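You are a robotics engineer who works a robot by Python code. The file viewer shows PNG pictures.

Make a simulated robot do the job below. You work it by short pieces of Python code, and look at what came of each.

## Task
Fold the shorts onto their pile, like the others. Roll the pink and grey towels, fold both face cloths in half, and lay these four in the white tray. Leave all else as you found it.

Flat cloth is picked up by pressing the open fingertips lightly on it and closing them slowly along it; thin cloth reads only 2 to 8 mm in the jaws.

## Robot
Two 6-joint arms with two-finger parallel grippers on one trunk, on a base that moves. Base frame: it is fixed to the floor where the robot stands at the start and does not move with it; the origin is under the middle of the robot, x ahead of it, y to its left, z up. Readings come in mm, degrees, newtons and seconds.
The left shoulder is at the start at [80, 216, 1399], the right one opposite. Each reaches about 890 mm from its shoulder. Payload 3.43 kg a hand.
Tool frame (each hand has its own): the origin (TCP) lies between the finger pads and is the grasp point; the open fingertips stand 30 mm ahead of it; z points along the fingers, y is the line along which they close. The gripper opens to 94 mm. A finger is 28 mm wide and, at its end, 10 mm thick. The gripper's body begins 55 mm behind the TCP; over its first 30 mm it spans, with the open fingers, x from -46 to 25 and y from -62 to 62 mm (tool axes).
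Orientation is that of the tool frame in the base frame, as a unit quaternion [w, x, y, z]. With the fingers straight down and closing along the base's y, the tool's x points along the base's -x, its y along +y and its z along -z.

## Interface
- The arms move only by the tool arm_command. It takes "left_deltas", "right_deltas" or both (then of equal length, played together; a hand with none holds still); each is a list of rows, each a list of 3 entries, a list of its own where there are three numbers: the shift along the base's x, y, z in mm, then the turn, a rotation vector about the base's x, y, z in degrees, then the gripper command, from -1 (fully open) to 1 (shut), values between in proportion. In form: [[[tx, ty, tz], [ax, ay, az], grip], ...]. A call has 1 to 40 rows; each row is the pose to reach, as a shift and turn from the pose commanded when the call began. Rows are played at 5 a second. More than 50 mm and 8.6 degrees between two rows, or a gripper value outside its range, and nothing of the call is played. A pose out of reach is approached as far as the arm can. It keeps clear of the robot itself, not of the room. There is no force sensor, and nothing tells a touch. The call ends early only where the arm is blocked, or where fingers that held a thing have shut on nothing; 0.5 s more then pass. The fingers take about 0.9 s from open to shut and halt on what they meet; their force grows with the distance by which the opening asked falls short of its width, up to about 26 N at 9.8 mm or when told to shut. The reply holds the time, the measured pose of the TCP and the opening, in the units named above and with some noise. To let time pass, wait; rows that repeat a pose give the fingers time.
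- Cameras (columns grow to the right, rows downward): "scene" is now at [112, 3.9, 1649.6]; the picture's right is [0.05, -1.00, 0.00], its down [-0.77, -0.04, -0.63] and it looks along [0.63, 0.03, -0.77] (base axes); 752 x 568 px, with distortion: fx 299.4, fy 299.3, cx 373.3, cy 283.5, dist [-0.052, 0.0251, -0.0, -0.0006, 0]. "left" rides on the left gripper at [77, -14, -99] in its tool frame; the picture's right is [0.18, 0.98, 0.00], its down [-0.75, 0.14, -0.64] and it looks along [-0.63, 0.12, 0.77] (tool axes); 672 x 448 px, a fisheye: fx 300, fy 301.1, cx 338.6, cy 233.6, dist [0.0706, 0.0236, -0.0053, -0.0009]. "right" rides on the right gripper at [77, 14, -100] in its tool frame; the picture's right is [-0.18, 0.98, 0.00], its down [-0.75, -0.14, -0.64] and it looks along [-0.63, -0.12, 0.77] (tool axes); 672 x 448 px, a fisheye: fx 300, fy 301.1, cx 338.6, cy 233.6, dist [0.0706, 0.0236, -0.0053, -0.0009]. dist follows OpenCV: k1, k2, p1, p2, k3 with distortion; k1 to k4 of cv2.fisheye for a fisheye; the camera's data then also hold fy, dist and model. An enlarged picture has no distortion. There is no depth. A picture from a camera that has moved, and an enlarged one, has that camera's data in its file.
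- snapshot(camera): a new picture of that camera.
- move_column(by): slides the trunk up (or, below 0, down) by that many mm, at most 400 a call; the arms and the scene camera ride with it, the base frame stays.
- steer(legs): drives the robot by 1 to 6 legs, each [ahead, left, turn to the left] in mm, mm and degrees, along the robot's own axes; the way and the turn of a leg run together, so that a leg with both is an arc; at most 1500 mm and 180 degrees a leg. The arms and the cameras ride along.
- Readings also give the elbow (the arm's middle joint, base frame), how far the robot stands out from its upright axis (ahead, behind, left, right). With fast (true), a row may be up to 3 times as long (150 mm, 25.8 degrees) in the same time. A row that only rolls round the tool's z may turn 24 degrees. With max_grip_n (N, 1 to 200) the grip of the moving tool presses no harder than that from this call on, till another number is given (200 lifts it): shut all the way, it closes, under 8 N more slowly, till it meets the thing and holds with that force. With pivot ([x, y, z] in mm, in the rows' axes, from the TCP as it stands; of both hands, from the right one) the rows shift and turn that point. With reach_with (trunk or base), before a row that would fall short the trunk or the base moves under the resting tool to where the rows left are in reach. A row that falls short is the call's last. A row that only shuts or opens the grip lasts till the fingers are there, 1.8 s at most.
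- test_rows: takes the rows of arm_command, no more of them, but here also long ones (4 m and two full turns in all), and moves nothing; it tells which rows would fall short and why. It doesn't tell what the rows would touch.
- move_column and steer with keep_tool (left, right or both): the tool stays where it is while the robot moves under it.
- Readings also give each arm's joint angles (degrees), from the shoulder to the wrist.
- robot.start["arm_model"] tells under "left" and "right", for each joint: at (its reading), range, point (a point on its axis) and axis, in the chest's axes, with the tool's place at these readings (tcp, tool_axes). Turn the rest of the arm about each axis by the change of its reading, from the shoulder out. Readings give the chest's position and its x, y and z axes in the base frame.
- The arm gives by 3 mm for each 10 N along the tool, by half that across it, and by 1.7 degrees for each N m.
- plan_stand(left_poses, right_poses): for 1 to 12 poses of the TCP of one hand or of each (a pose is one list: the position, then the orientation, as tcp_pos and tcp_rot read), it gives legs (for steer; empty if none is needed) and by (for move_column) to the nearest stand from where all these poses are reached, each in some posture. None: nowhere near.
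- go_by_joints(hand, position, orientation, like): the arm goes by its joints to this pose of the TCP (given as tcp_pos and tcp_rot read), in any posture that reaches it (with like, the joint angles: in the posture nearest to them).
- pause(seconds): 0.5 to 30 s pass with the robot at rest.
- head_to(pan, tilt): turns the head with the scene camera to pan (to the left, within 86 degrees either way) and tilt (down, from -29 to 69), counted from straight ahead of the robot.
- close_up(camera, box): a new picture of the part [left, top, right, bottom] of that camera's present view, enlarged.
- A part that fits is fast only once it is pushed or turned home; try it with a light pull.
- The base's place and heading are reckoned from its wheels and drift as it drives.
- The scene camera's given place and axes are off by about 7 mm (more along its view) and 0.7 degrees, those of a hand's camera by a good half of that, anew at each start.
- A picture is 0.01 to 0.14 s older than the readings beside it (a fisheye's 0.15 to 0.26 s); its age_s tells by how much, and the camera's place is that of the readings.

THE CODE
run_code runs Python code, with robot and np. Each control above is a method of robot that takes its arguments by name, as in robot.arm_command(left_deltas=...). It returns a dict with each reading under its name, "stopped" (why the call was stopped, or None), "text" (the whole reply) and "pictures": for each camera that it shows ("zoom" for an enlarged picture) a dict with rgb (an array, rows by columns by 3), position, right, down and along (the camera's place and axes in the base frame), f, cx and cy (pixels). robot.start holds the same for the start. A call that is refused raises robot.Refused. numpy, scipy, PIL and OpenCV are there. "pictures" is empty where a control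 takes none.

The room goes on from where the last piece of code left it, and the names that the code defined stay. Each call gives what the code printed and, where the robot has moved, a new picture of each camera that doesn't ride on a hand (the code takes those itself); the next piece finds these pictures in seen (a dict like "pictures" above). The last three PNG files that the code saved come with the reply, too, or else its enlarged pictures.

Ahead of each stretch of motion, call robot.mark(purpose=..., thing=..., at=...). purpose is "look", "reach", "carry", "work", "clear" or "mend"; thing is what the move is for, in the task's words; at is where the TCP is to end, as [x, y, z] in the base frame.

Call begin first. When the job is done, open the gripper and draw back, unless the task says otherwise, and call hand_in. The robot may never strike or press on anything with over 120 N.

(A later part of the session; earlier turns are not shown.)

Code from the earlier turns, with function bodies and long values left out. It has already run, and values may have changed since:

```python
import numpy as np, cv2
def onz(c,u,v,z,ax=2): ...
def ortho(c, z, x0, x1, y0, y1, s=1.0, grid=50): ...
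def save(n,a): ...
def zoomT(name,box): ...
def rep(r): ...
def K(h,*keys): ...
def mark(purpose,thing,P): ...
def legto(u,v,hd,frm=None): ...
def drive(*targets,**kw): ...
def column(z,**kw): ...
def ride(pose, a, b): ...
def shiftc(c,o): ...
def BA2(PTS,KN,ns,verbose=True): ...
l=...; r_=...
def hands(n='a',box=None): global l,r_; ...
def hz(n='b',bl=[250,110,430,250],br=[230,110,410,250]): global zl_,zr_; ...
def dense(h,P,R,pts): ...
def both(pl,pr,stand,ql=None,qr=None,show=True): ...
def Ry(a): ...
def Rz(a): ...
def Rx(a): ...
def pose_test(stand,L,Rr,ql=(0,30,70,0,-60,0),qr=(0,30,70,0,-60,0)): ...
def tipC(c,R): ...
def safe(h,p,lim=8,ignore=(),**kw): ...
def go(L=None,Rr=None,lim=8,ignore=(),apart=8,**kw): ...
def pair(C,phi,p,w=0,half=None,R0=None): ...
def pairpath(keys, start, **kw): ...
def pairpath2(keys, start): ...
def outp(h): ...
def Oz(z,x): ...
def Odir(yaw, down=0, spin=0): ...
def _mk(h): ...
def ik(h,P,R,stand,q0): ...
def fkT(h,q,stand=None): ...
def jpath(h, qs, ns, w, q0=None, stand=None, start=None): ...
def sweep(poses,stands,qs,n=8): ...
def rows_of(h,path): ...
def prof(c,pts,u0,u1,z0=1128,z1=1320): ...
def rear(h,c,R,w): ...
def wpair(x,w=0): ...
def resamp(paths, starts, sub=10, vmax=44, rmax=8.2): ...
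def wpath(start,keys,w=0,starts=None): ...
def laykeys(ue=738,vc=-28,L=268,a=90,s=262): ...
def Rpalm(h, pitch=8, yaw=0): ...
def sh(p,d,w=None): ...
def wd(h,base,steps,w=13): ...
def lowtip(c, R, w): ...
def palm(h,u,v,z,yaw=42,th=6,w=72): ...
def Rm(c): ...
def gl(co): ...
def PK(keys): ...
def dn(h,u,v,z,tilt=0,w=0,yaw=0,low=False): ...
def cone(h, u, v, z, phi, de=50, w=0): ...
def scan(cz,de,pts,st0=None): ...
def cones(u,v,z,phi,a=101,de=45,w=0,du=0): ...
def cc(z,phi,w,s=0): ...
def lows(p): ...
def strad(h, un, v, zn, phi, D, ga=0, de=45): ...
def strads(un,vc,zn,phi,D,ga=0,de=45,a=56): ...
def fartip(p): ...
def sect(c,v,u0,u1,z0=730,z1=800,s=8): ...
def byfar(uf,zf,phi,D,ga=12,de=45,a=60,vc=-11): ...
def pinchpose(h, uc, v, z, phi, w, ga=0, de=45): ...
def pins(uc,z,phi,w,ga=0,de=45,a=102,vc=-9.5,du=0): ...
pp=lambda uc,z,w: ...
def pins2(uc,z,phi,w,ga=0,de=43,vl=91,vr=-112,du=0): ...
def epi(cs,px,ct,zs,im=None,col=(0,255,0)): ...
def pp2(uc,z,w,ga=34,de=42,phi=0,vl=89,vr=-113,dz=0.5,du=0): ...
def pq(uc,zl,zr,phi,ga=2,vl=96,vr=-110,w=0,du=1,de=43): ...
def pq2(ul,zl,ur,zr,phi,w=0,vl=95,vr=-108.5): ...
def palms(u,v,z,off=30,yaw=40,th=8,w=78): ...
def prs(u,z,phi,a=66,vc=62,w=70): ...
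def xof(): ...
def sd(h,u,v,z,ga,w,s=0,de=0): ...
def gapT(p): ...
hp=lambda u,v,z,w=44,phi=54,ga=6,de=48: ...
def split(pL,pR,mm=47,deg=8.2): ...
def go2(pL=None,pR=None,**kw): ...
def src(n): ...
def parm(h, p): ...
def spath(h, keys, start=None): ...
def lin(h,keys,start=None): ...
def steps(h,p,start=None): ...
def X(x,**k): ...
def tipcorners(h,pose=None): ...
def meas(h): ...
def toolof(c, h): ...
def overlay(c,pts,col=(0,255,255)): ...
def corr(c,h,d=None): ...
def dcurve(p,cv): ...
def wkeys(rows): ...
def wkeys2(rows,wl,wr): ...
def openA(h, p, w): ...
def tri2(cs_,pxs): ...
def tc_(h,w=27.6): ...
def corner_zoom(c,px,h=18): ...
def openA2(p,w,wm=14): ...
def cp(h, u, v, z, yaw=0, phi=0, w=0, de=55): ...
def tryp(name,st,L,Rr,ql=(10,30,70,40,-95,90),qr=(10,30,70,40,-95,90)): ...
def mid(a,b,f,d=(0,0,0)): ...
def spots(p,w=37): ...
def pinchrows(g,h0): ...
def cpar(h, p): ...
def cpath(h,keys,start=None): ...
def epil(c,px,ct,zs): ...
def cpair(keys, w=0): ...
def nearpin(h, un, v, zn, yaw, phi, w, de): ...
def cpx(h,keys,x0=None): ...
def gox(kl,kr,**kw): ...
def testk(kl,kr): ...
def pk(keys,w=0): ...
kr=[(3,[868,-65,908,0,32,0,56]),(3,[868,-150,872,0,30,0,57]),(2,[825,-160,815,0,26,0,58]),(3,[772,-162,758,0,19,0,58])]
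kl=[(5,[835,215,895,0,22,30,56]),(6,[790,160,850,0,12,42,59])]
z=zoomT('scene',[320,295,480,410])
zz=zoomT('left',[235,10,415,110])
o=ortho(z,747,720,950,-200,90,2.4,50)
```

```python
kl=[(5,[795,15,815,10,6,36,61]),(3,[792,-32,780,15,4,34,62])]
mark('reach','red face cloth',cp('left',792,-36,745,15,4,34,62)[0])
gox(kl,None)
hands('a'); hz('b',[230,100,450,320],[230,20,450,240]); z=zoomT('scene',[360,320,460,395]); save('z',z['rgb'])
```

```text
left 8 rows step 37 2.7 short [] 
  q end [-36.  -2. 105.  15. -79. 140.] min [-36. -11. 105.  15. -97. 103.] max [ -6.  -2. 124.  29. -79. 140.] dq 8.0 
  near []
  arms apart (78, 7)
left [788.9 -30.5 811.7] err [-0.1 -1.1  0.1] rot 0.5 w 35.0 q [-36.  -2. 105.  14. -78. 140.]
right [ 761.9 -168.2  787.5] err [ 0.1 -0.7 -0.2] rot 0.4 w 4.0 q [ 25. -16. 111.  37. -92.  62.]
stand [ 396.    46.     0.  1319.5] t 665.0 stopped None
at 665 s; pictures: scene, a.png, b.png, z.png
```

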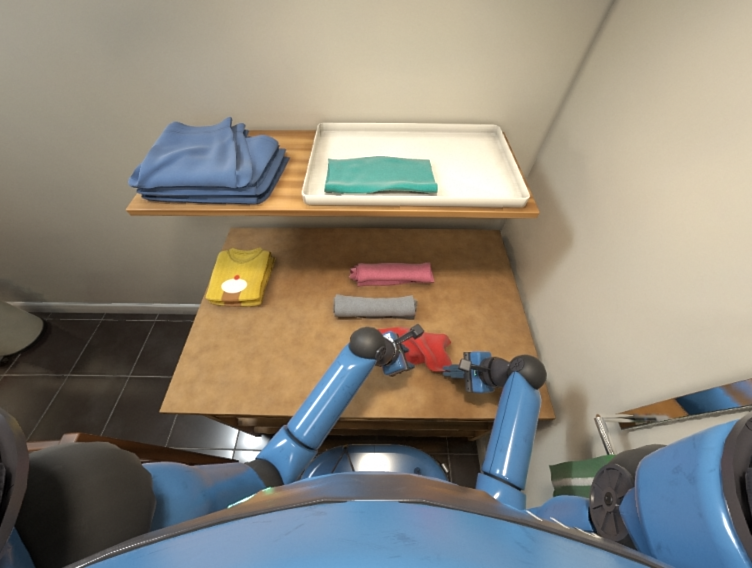

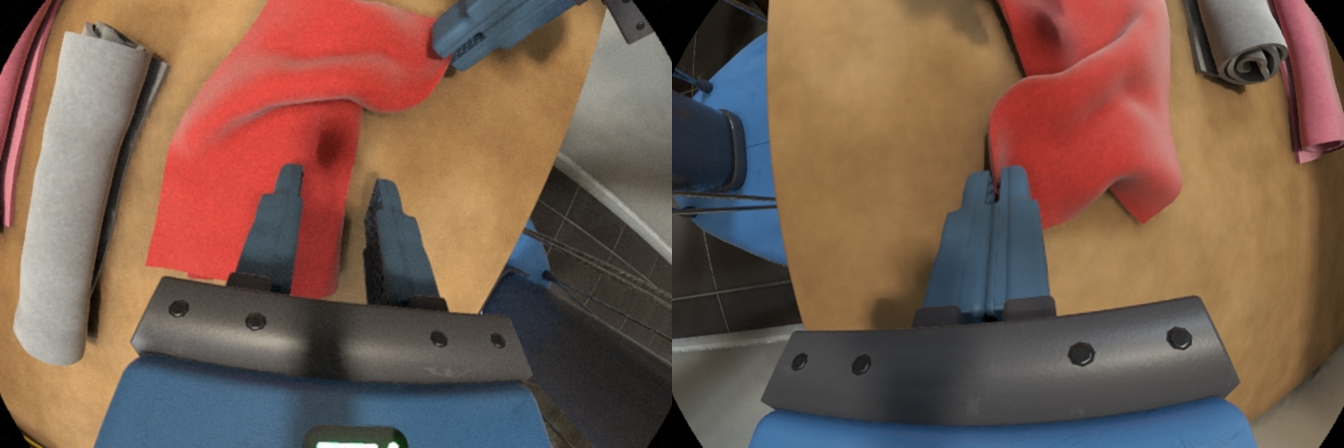

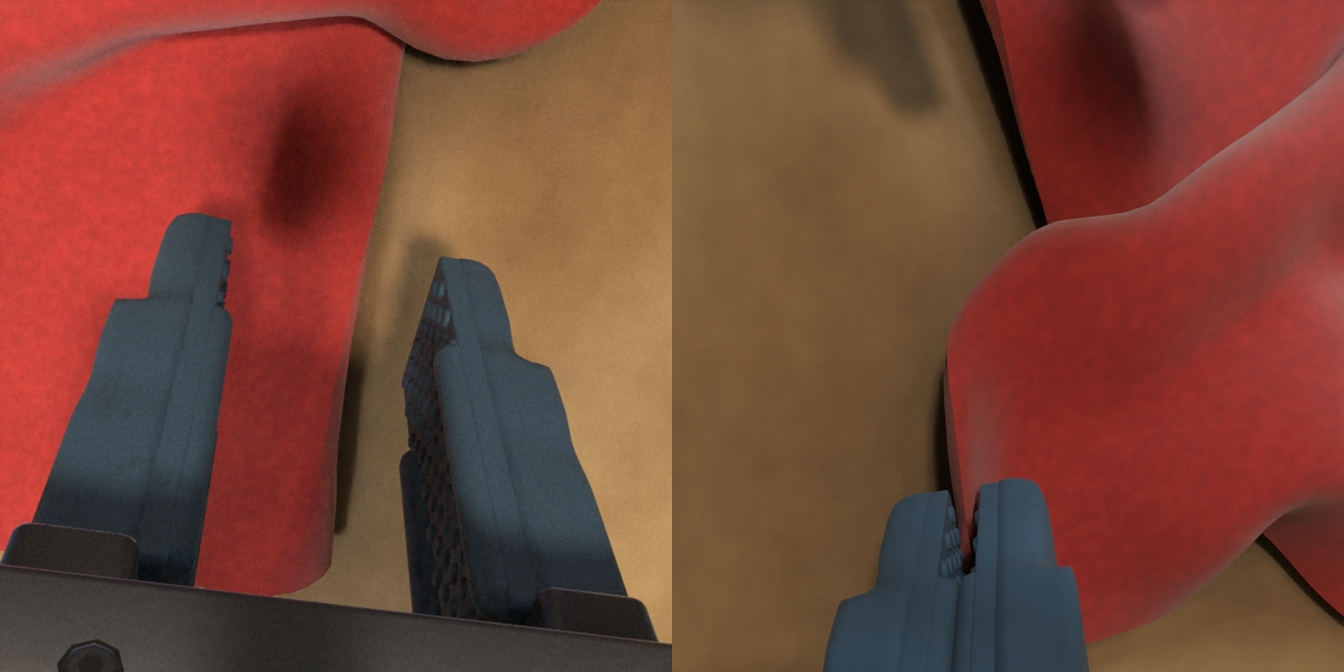

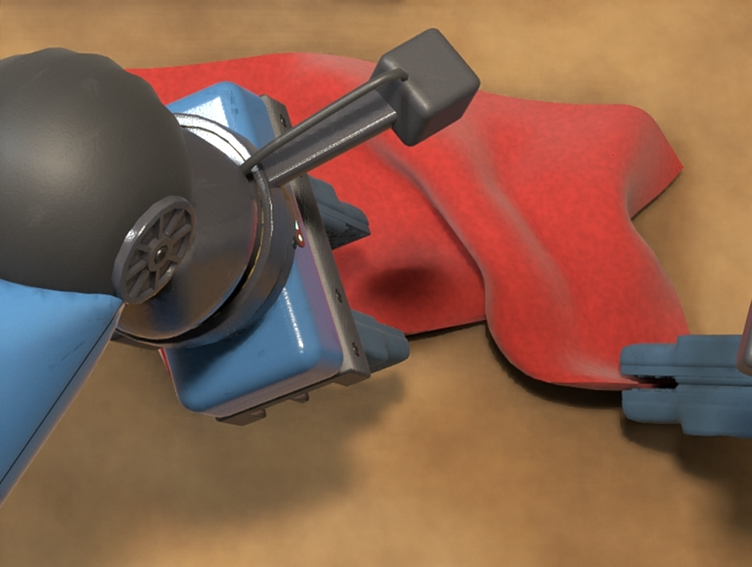

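```python
cl=corr(zl_,'left')
pts=[onz(cl,*p,751) for p in [(403,50),(378,200),(358,300),(342,400),(332,520)]]; print(np.round(pts,1))
pts=np.array(pts); v0=-42; ua=np.interp(v0,pts[:,1],pts[:,0]); print(ua)
yaw=13; d=np.array([np.cos(np.radians(yaw)),np.sin(np.radians(yaw))])
c0=np.array([ua,v0])+9*d
def T(w,zc): return [c0[0],c0[1],zc,yaw,4,w,62]
p=cp('left',*T(38,745)); print(lows(p))
kl=[(3,T(38,745)),(1,T(28,745)),(1,T(18,745)),(1,T(9,745)),(1,T(0,745)),(1,T(0,745))]
gox(kl,None)
hz('b',[230,100,450,320],[230,20,450,240])
```

```text
[[802.1 -95.  751. ]
 [794.  -65.5 751. ]
 [789.  -44.3 751. ]
 [783.  -22.6 751. ]
 [773.4   4.1 751. ]]
788.3733308850221
[742.1 758.9 812.1 899.9]
left 8 rows step 19 1.0 short [] 
  q end [-36.  -1.  97.  16. -73. 137.] min [-36.  -1.  97.  15. -76. 137.] max [-36.  -1. 101.  16. -73. 138.] dq 3.0 
  near []
  arms apart (70, 2)
left [794.4 -38.2 778.4] err [ 0.1 -0.9  1.8] rot 0.5 w 7.4 q [-36.  -1.  98.  16. -73. 137.]
right [ 761.5 -168.1  787.6] err [-0.3 -0.7 -0.1] rot 0.5 w 4.0 q [ 25. -16. 111.  37. -92.  62.]
stand [ 395.4   46.1    0.  1319.6] t 667.8 stopped None
at 668 s; pictures: scene, b.png
```

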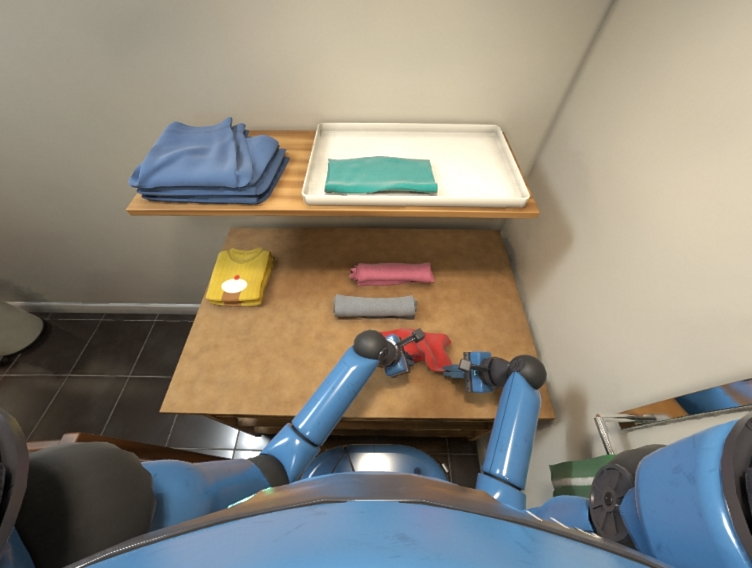

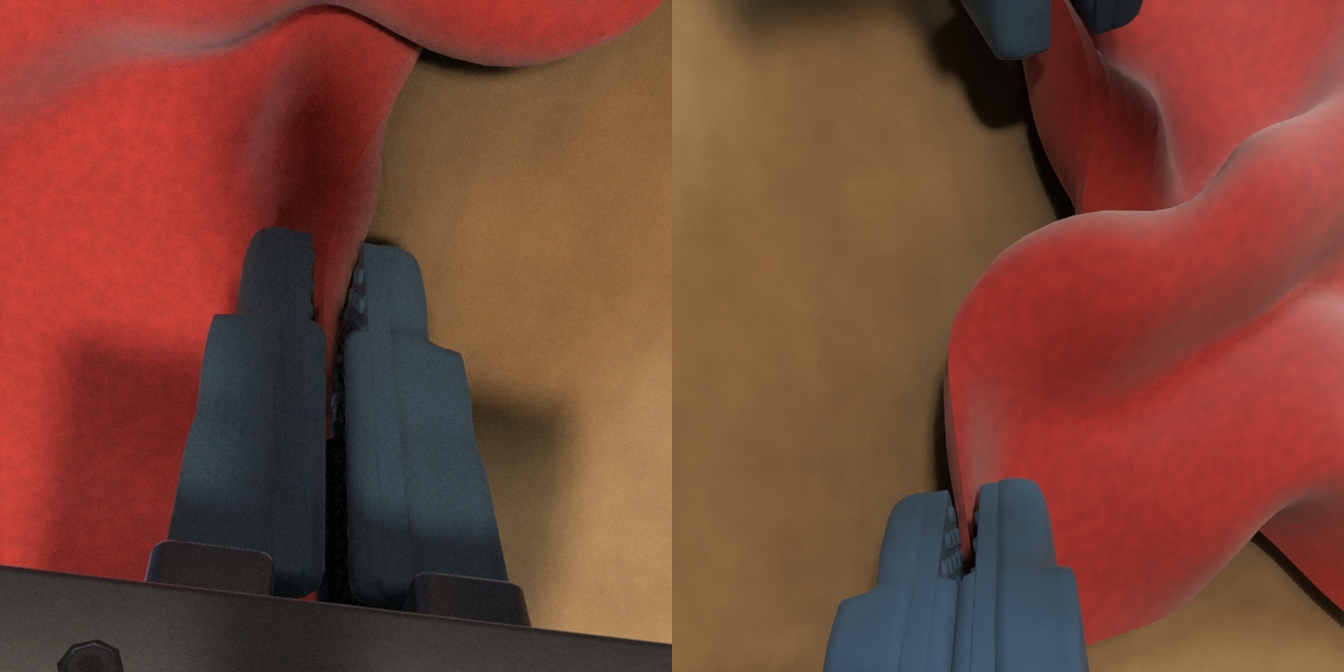

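```python
kl=[(2,[797,-30,772,10,6,0,62]),(5,[830,48,900,0,22,0,57])]
kr=[(2,[780,-160,778,0,18,0,58]),(5,[830,-128,900,0,22,0,56])]
mark('work','red face cloth',cp('left',*kl[-1][1])[0])
r=gox(kl,kr)
z=zoomT('scene',[320,290,480,400]); save('z',z['rgb']); hands('a')
```

```text
left 7 rows step 40 5.5 short [] 
  q end [-19.  -5. 126.  24. -90. 109.] min [-36.  -5. 100.  16. -90. 109.] max [-19.  -1. 126.  24. -75. 135.] dq 7.0 
  near []
right 7 rows step 36 1.7 short [] 
  q end [  16.   -6.  127.   40. -106.   84.] min [  16.  -16.  112.   36. -106.   64.] max [ 24.  -6. 127.  40. -94.  84.] dq 5.0 
  near []
  arms apart (69, 1)
left [818.3  53.7 929.8] err [ 0.  -0.3  0.8] rot 0.3 w 4.7 q [-19.  -5. 127.  24. -90. 109.]
right [ 818.3 -134.9  929.2] err [-0.  -0.3  0.3] rot 0.1 w 4.0 q [  16.   -6.  127.   40. -106.   84.]
stand [ 396.    45.8    0.  1319.5] t 669.8 stopped None
at 671 s; pictures: scene, z.png, a.png
```

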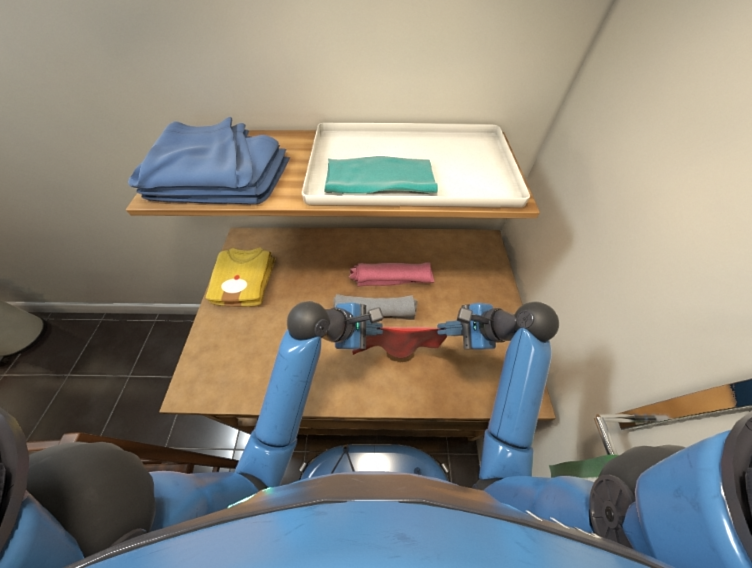

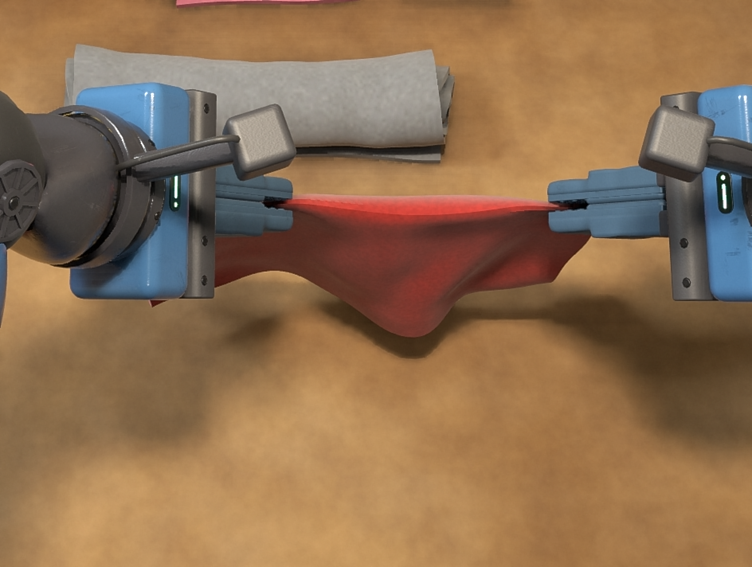

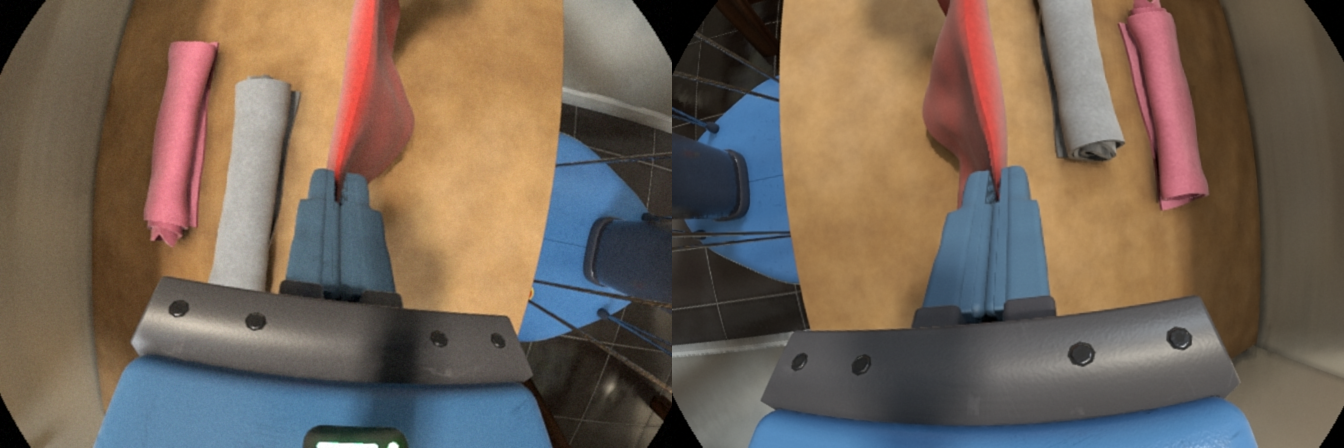

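```python
kl,kr=pk([(3,885,-20,89,985,40,54),(3,935,0,89,1090,52,52),(2,958,10,89,1165,54,52),(2,990,13,89,1250,55,52),(2,1070,13,89.5,1296,52,55),(3,1180,13,90,1296,46,62),(3,1268,13,90.5,1268,45,67)])
testk(kl,kr)
```

```text
left 18 rows step 48 6.8 short [] 
  q end [ -7.  76.  49.  18. -79.  92.] min [ -17.   -5.   49.   18. -108.   92.] max [ -4.  76. 136.  37. -79. 105.] dq 11.0 
  near []
right 18 rows step 48 6.7 short [] 
  q end [ -1.  75.  51.  22. -82.  88.] min [  -1.   -5.   51.   22. -109.   82.] max [ 15.  75. 135.  46. -82. 103.] dq 11.0 
  near []
every row is in reach
at 672 s; pictures: scene
```

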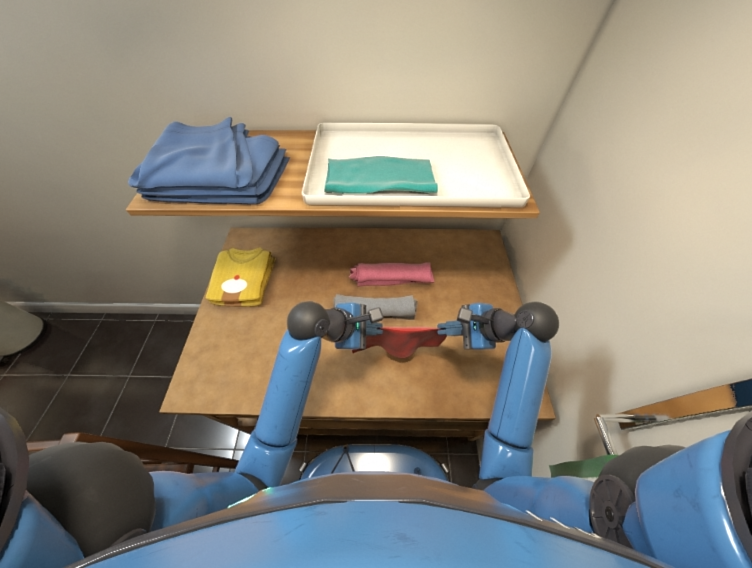

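```python
kl,kr=pk([(3,885,-20,88.5,985,40,54),(3,932,0,88,1090,52,52),(2,952,10,88,1170,55,52),(2,982,13,88,1258,56,52),(3,1072,13,89,1302,53,55),(3,1180,13,90,1298,46,62),(3,1268,13,91,1270,45,67)])
mark('carry','red face cloth',cp('left',*kl[-1][1])[0])
r=gox(kl,kr,ignore=[('body','tray')])
z=zoomT('scene',[310,85,460,195]); save('z',z['rgb']); hands('a')
```

```text
left 19 rows step 50 6.8 short [] 
  q end [ -7.  77.  49.  18. -79.  92.] min [ -17.   -5.   49.   18. -108.   92.] max [ -4.  77. 137.  37. -79. 106.] dq 11.0 
  near []
right 19 rows step 50 6.7 short [] 
  q end [ -1.  76.  51.  23. -82.  88.] min [  -1.   -5.   51.   23. -109.   82.] max [ 15.  76. 136.  47. -82. 104.] dq 11.0 
  near []
  arms apart (73, 18)
Traceback (most recent call last):
  File "code337", line 3, in <module>
    r=gox(kl,kr,ignore=[('body','tray')])
  File "code307", line 8, in gox
    r=go(pL,pR,**kw)
  File "code59", line 21, in go
    return play(L,Rr,**kw)
Refused: row 9 steps farther than a row can; nothing moved
at 672 s; pictures: scene
```

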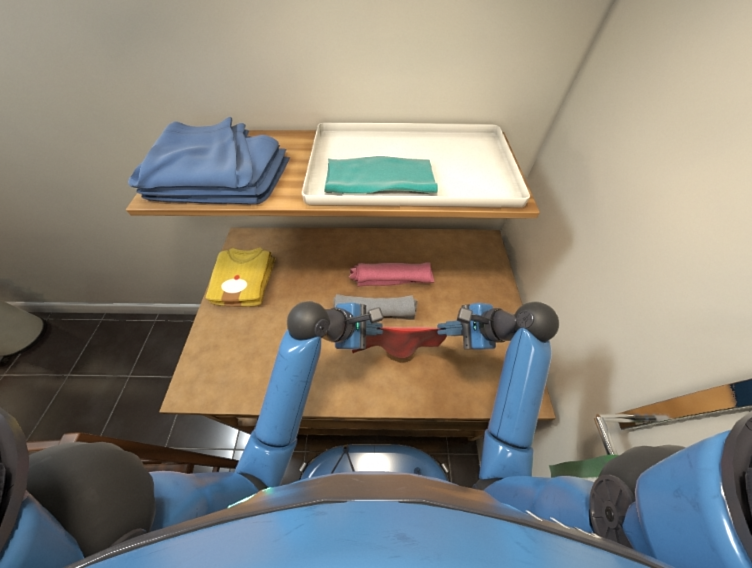

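```python
kl,kr=pk([(3,885,-20,88.5,985,40,54),(3,932,0,88,1090,52,52),(2,952,10,88,1165,55,52),(3,985,13,88,1262,56,52),(3,1072,13,89,1302,53,55),(3,1180,13,90,1298,46,62),(3,1268,13,91,1270,45,67)])
mark('carry','red face cloth',cp('left',*kl[-1][1])[0])
r=gox(kl,kr,ignore=[('body','tray')])
z=zoomT('scene',[310,85,460,195]); save('z',z['rgb']); hands('a')
```

```text
left 20 rows step 39 6.8 short [] 
  q end [ -7.  77.  49.  18. -79.  92.] min [ -17.   -5.   49.   18. -108.   92.] max [ -4.  77. 137.  37. -79. 106.] dq 11.0 
  near []
right 20 rows step 39 6.7 short [] 
  q end [ -1.  76.  51.  23. -82.  88.] min [  -1.   -5.   51.   23. -109.   82.] max [ 15.  76. 136.  47. -82. 104.] dq 11.0 
  near []
  arms apart (73, 19)
left [1246.   103.5 1293.7] err [ 0.6 -1.   1.2] rot 0.6 w 4.3 q [ -7.  76.  50.  19. -79.  91.]
right [1245.4  -78.2 1293.5] err [-0.   0.3  1. ] rot 0.4 w 4.0 q [ -1.  76.  51.  23. -82.  87.]
stand [ 396.2   46.     0.  1319.5] t 676.9 stopped None
at 678 s; pictures: scene, z.png, a.png
```

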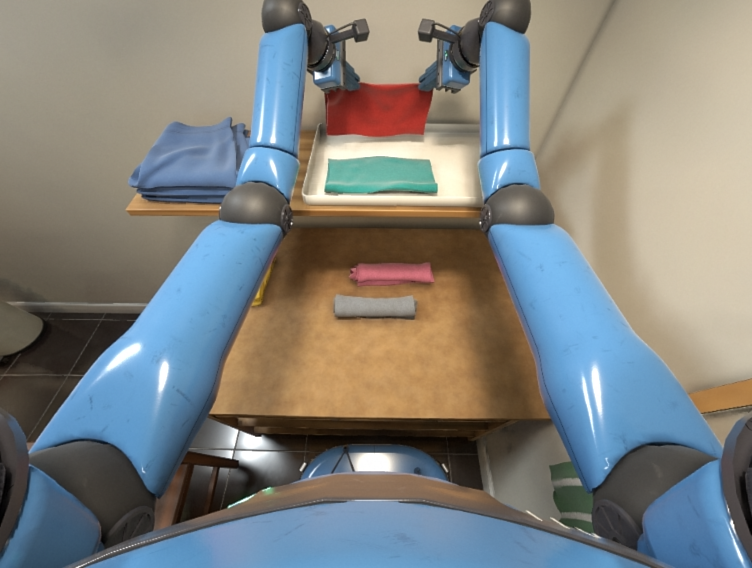

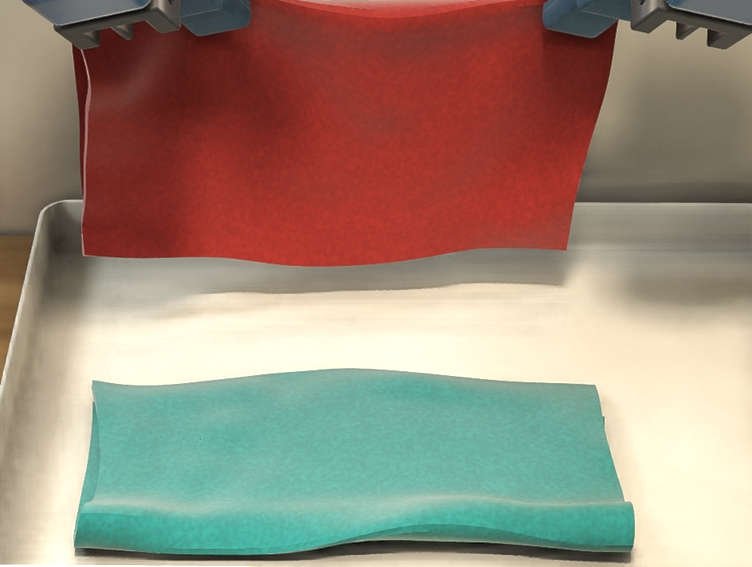

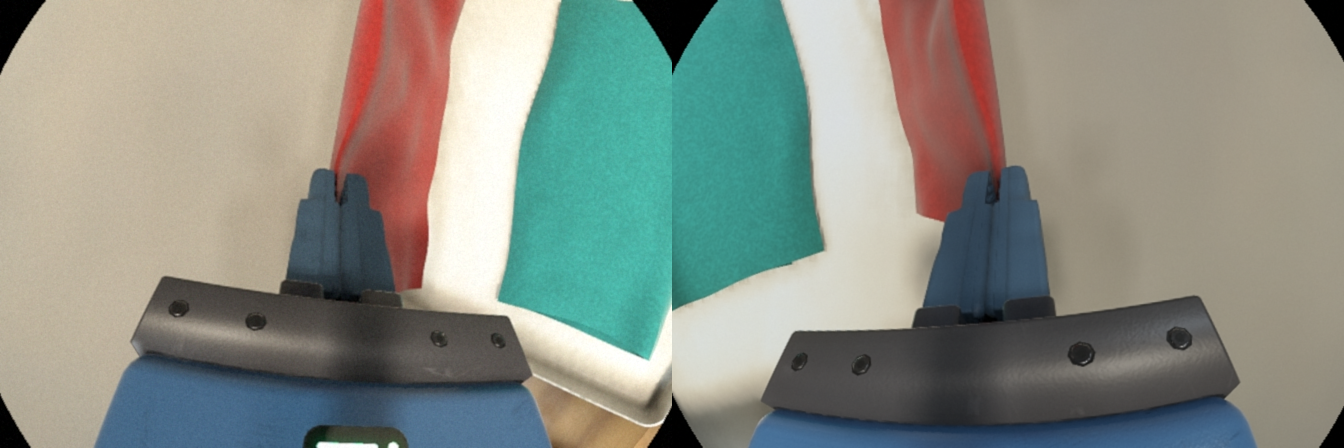

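```python
print(tri2([z,corr(l,'left')],[(84,255),(421,288)]),tri2([z,r_],[(567,250),(916-672,213)]))
print('far rim',onz(z,300,202,1150),onz(z,650,203,1150),'green far edge',onz(z,93,381,1131),onz(z,350,369,1133),onz(z,596,386,1131))
zq=zoomT('scene',[315,95,355,145]); save('c',zq['rgb'])
```

```text
(array([1254.6,  171.4, 1159. ]), [np.float64(0.9), np.float64(0.9)]) (array([1266.9,  -80.4, 1156. ]), [np.float64(1.5), np.float64(1.5)])
far rim [1325.8   61.3 1150. ] [1325.6 -130.8 1150. ] green far edge [1188.3  165.3 1131. ] [1196.1   34.9 1133. ] [1185.   -89.4 1131. ]
at 679 s; pictures: c.png
```

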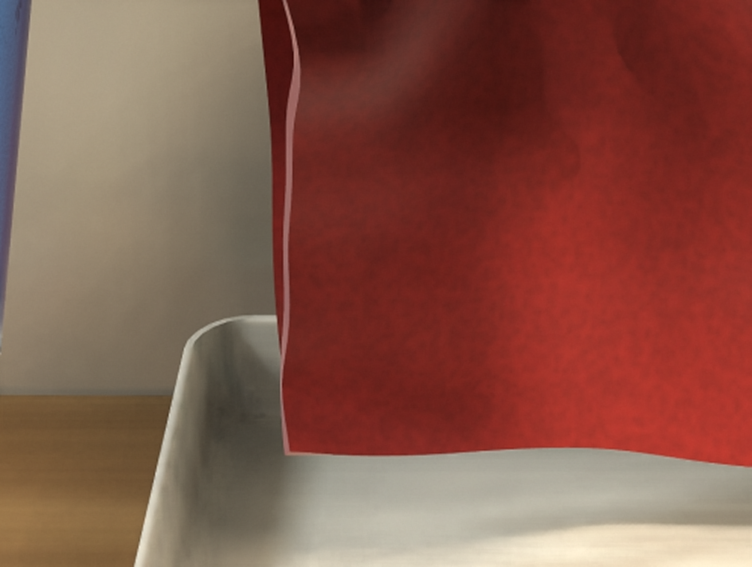

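```python
kl,kr=pk([(3,1302,11,91,1248,50,66),(2,1285,11,91,1224,47,66),(3,1245,11,91,1188,41,65),(2,1216,11,91,1162,38,64),(2,1201,11,91,1143,38,63)])
print(lows(cp('left',*kl[-1][1])))
mark('carry','red face cloth',cp('left',*kl[-1][1])[0])
r=gox(kl,kr,ignore=[('body','tray')])
z=zoomT('scene',[305,110,455,205]); save('z',z['rgb']); hands('a')
```

```text
[1136.1 1146.7 1168.1 1265.1]
left 12 rows step 19 2.9 short [] 
  q end [ -6.  56.  71.  23. -87.  94.] min [ -7.  56.  39.  19. -87.  86.] max [ -6.  78.  71.  23. -66.  94.] dq 4.0 
  near [((2, 11), ('body', 'tray')), ((35, 11), ('body', 'shelf'))]
right 12 rows step 19 2.9 short [] 
  q end [  1.  56.  72.  27. -90.  90.] min [ -1.  56.  42.  24. -90.  81.] max [  1.  77.  72.  27. -70.  90.] dq 4.0 
  near [((2, 11), ('body', 'tray')), ((35, 11), ('body', 'shelf'))]
  arms apart (77, 0)
left [1181.9  103.5 1168.7] err [ 0.4 -1.2  0.7] rot 0.8 w 4.3 q [ -6.  56.  72.  23. -87.  94.]
right [1181.2  -82.6 1168. ] err [-0.2  0.1 -0. ] rot 0.1 w 4.0 q [  0.  56.  72.  27. -90.  90.]
stand [ 396.1   46.2    0.  1319.6] t 682.2 stopped None
at 682 s; pictures: scene, z.png, a.png
```

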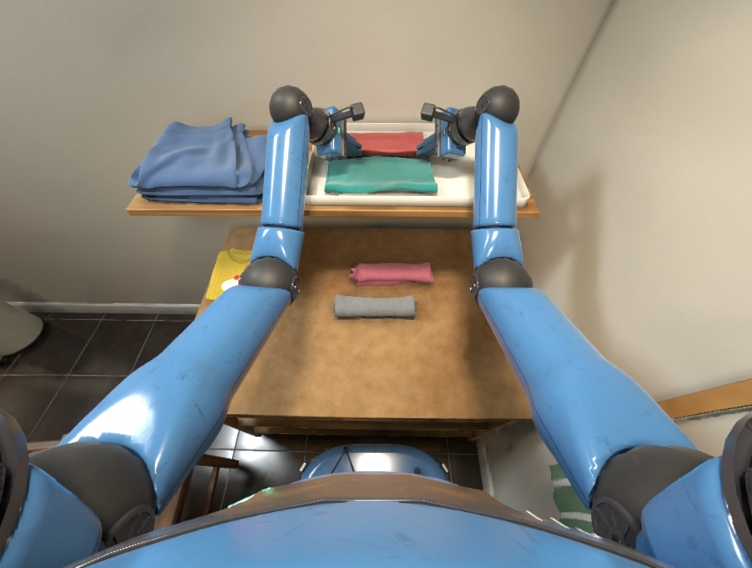

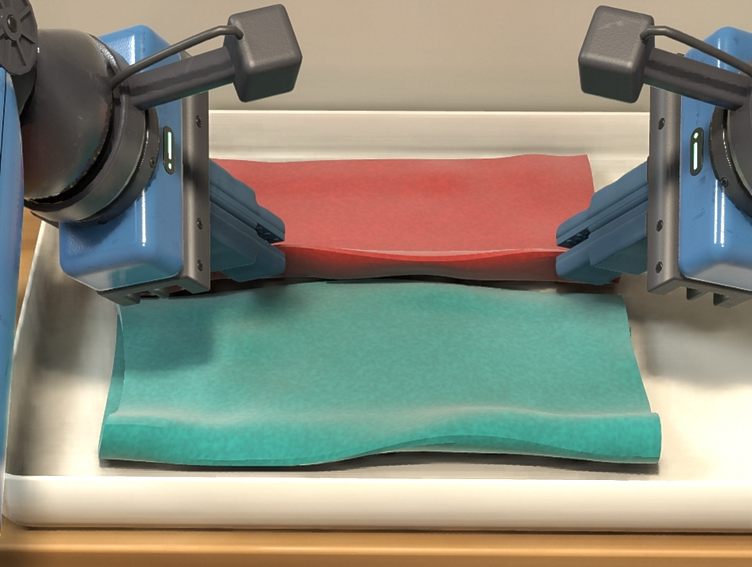

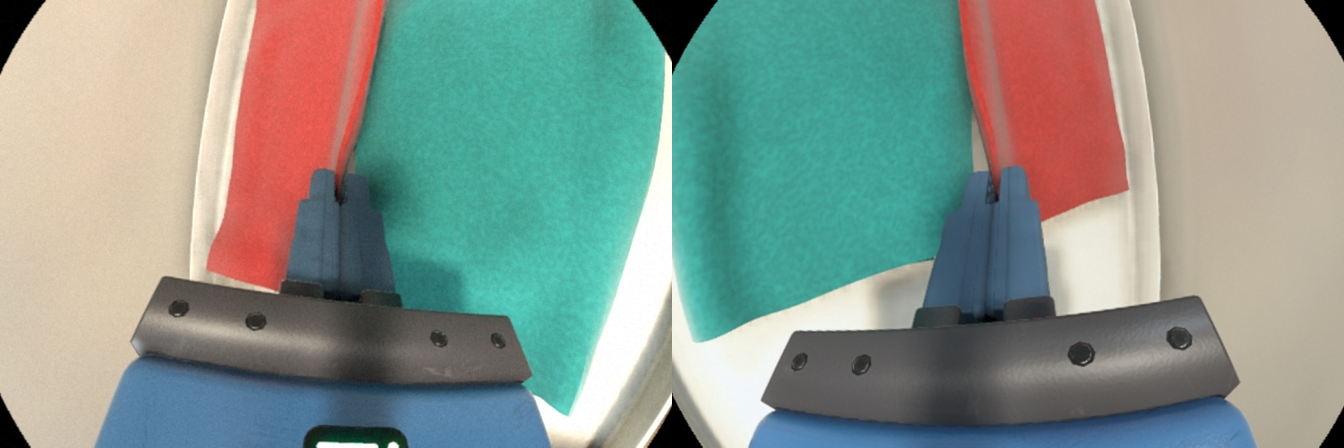

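```python
kl=[(2,[1202,102,1145,0,38,14,63]),(2,[1192,108,1160,0,39,16,62]),(3,[1170,150,1215,0,42,16,56])]
kr=[(2,[1202,-80,1145,0,38,14,63]),(2,[1192,-86,1160,0,39,16,62]),(3,[1170,-128,1215,0,42,16,56])]
mark('clear','red face cloth',cp('left',*kl[-1][1])[0])
r=gox(kl,kr,ignore=[('body','tray')])
z=zoomT('scene',[305,110,455,205]); save('z',z['rgb']); hands('a'); hz('b',[200,110,420,330],[260,100,480,320])
```

```text
left 7 rows step 31 2.9 short [] 
  q end [  1.  56.  82.  35. -96.  93.] min [ -6.  55.  71.  23. -96.  93.] max [  1.  57.  82.  35. -87.  94.] dq 5.0 
  near [((3, 0), ('body', 'tray')), ((36, 0), ('body', 'shelf'))]
right 7 rows step 31 2.9 short [] 
  q end [  8.  57.  81.  40. -98.  89.] min [  1.  55.  72.  27. -98.  89.] max [  8.  57.  81.  40. -90.  90.] dq 5.0 
  near [((3, 0), ('body', 'tray')), ((36, 0), ('body', 'shelf'))]
  arms apart (98, 0)
left [1149.6  156.  1238.3] err [ 0.5 -0.6  0.1] rot 0.2 w 15.5 q [  1.  56.  83.  35. -96.  93.]
right [1149.7 -135.2 1238. ] err [ 0.5 -0.7 -0.2] rot 0.2 w 15.5 q [  8.  57.  80.  40. -98.  89.]
stand [ 396.6   46.1    0.  1319.5] t 684.2 stopped None
at 684 s; pictures: scene, z.png, a.png, b.png
```

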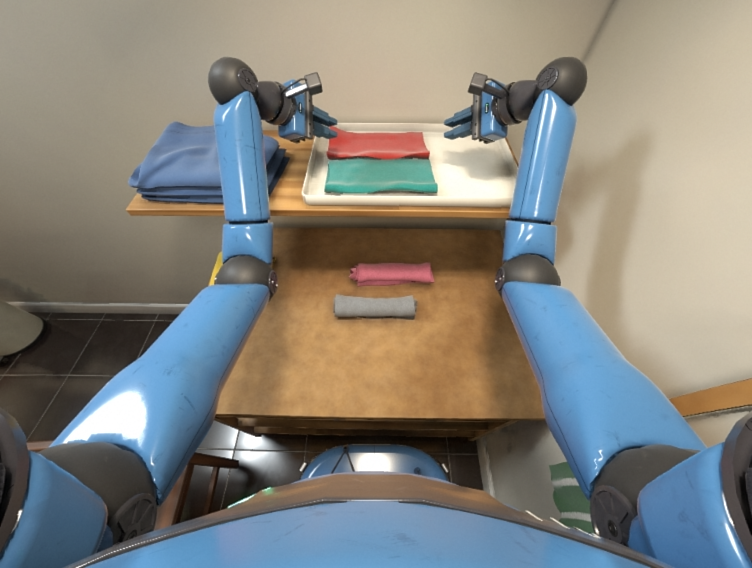

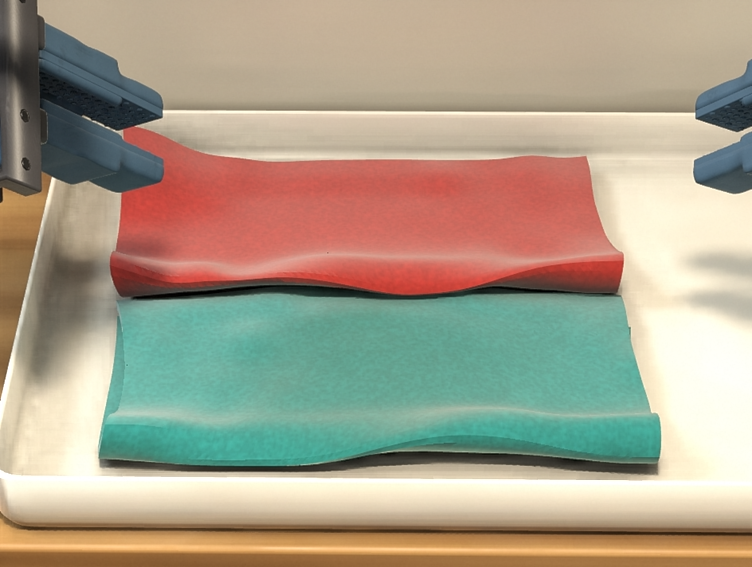

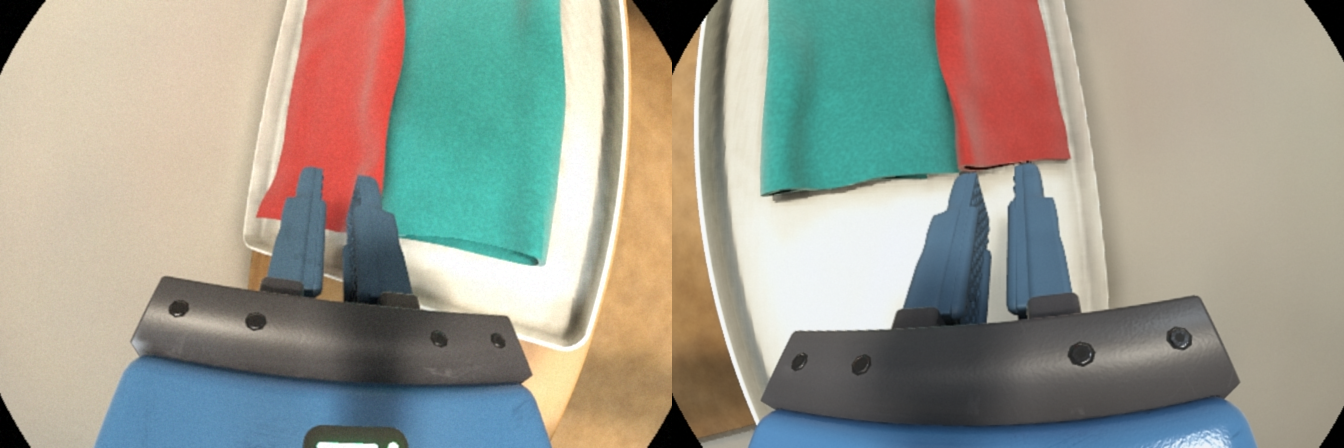

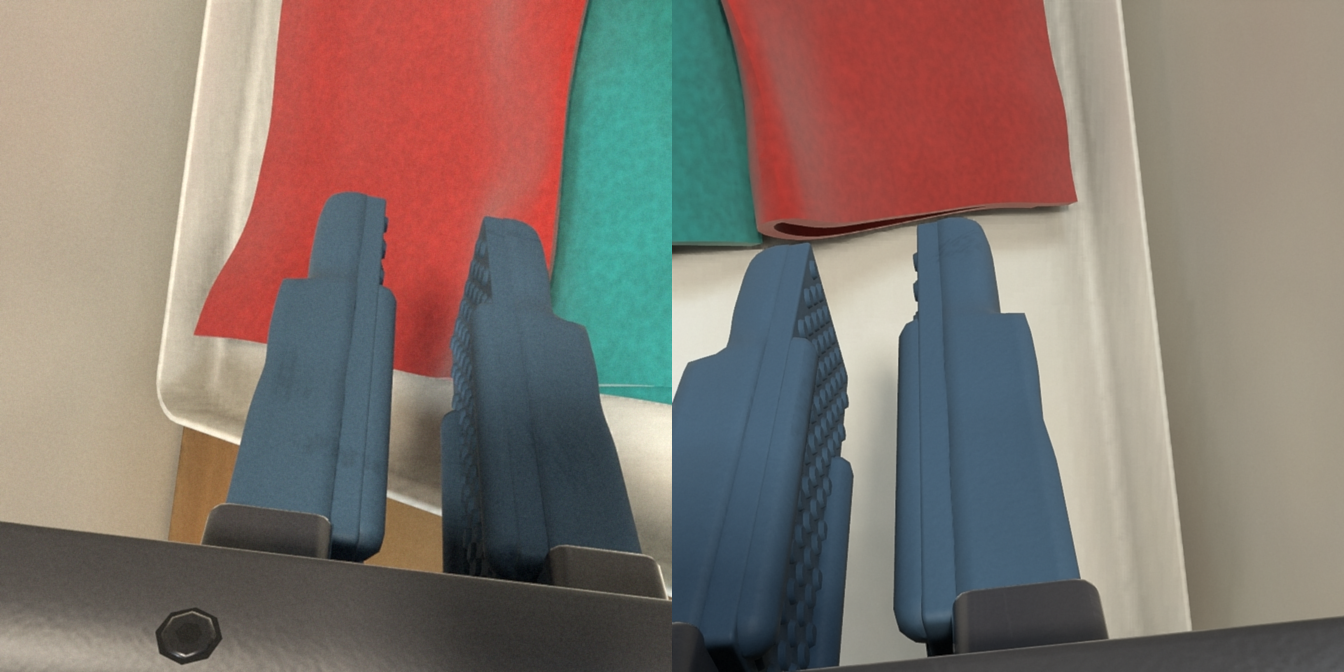

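```python
zz=zoomT('right',[280,130,410,200]); save('c',zz['rgb'])
cl=corr(zl_,'left')
print('top R',onz(zr_,1075-672,203,1131),'fold R',onz(zr_,762-672,230,1133))
print('top L',tri2([cl,z],[(194,333),(123,129)]),'fold L',onz(z,111,262,1140),onz(z,118,294,1128))
o=ortho(z,1132,1030,1340,-130,210,2,50); save('o',o)
```

```text
top R [1314.9  -86.7 1131. ] fold R [1191.   -91.1 1133. ]
top L (array([1332.8,  172.4, 1137.3]), [np.float64(1.9), np.float64(1.9)]) fold L [1199.7  168.5 1140. ] [1190.8  165.7 1128. ]
at 684 s; pictures: c.png, o.png
```

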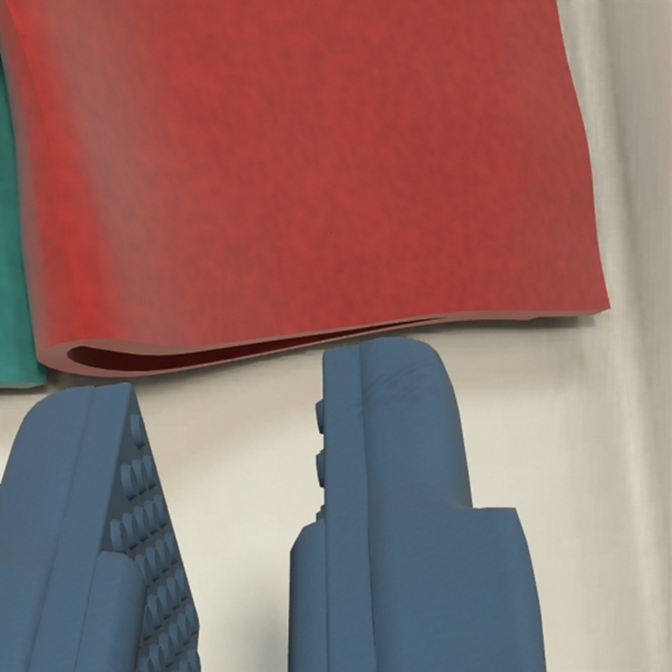

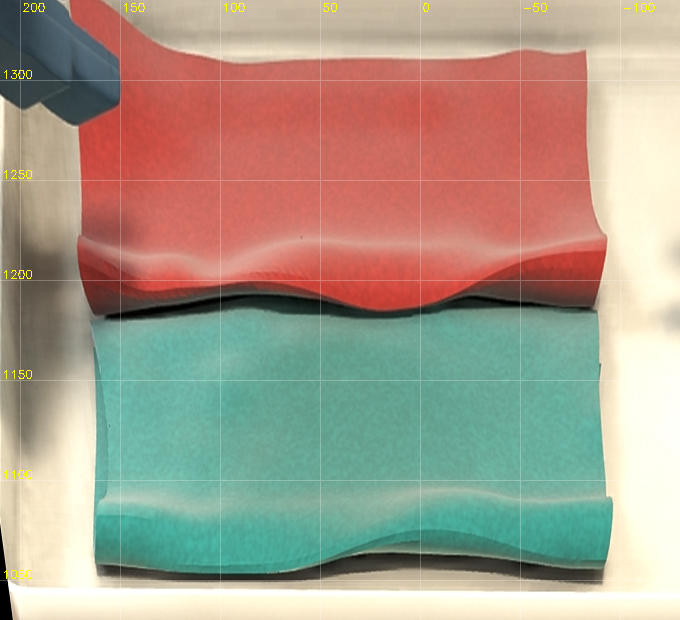

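```python
kl=[(4,[1175,275,1240,0,44,16,55])]
mark('clear','red face cloth',cp('left',*kl[-1][1])[0])
r=gox(kl,None,ignore=[('body','tray')])
hands('a'); zz=zoomT('left',[250,70,400,190]); save('c',zz['rgb']); z=zoomT('scene',[312,118,372,168]); save('z',z['rgb'])
```

```text
left 4 rows step 32 0.6 short [] 
  q end [ 14.  61.  76.  45. -99.  85.] min [  4.  57.  76.  37. -99.  85.] max [ 14.  61.  82.  45. -97.  91.] dq 3.0 
  near [((32, 0), ('body', 'pile'))]
  arms apart (261, 0)
left [1154.   282.2 1262.9] err [0.6 0.1 0.6] rot 0.4 w 15.5 q [ 14.  61.  76.  45. -99.  85.]
right [1149.5 -135.3 1237.8] err [ 0.3 -0.7 -0.4] rot 0.2 w 15.5 q [  8.  57.  80.  40. -98.  89.]
stand [ 396.3   45.9    0.  1319.5] t 685.6 stopped None
at 686 s; pictures: scene, a.png, c.png, z.png
```

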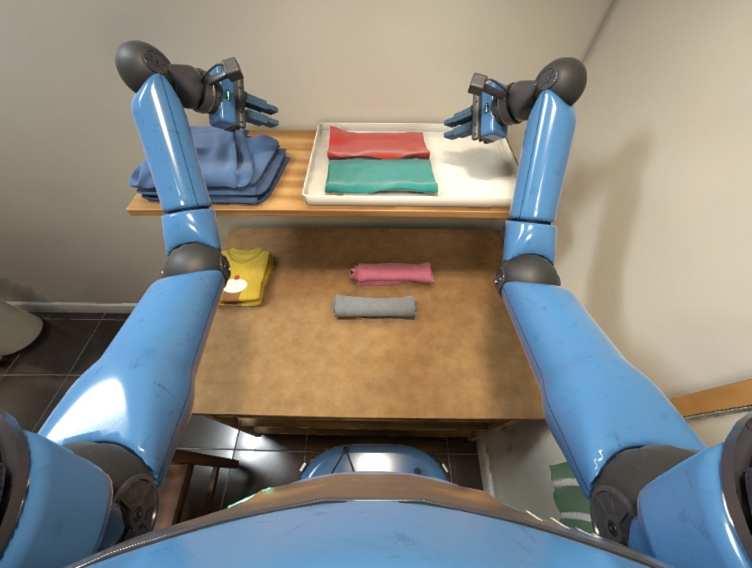

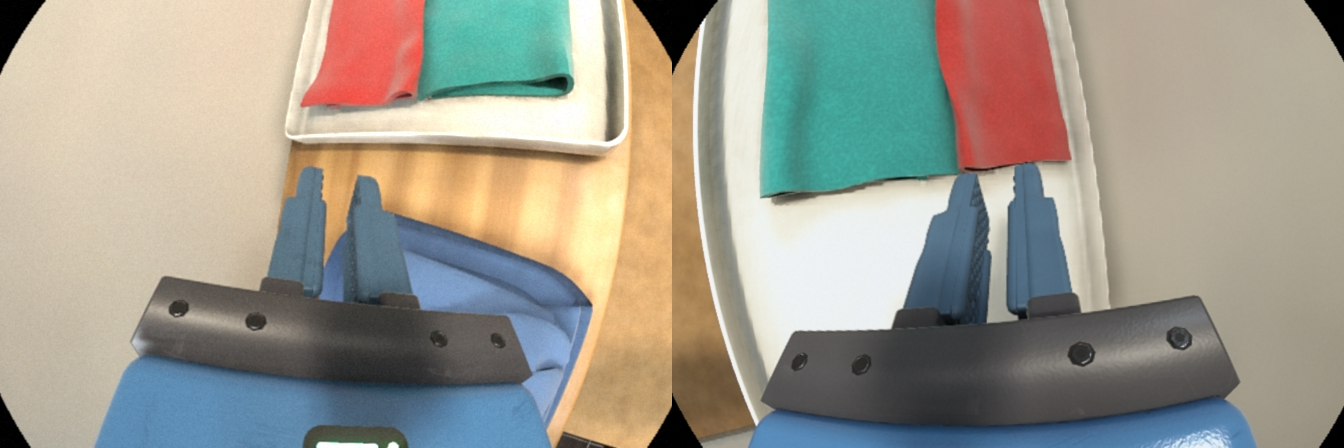

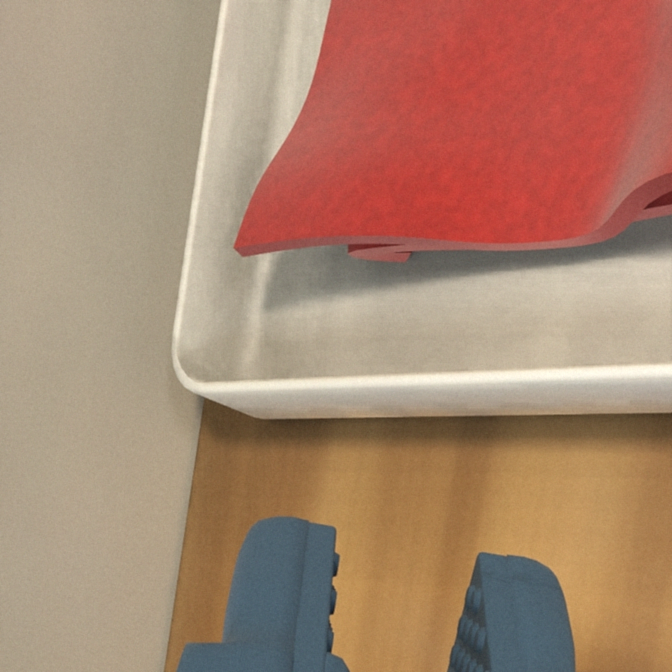

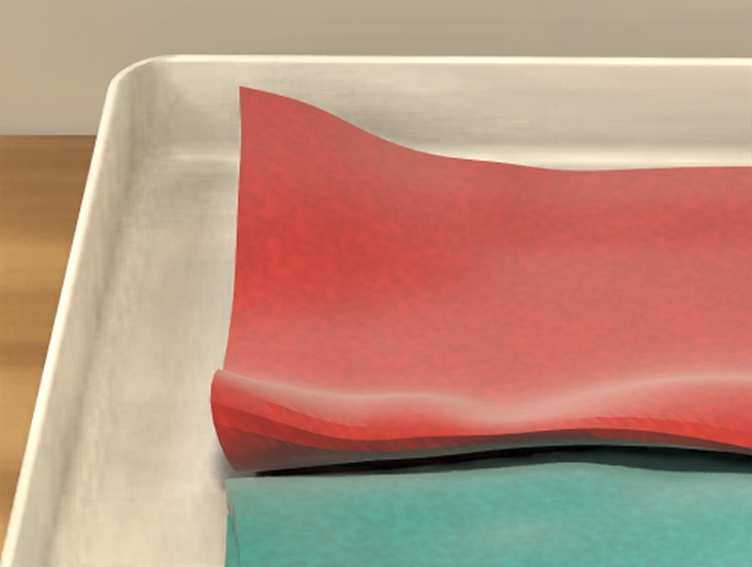

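```python
z1=zoomT('left',[296,75,366,125]); z2=zoomT('left',[296,40,436,130]); save('c',np.hstack([z1['rgb'],z2['rgb']]))
cz=corr(zz,'left')
print('top corner',tri2([cz,z],[(234,246),(240,87)]), tri2([cz,cl],[(234,246),(194,333)]))
print('low',onz(cz,350,255,1127),onz(cz,408,260,1126),onz(cz,412,252,1127))
```

```text
top corner (array([1314.4,  169.2, 1151.4]), [np.float64(1.9), np.float64(1.9)]) (array([1314.4,  168.6, 1153.1]), [np.float64(0.4), np.float64(0.4)])
low [1300.1  162.2 1127. ] [1281.4  164.9 1126. ] [1279.6  163.5 1127. ]
at 686 s; pictures: c.png
```

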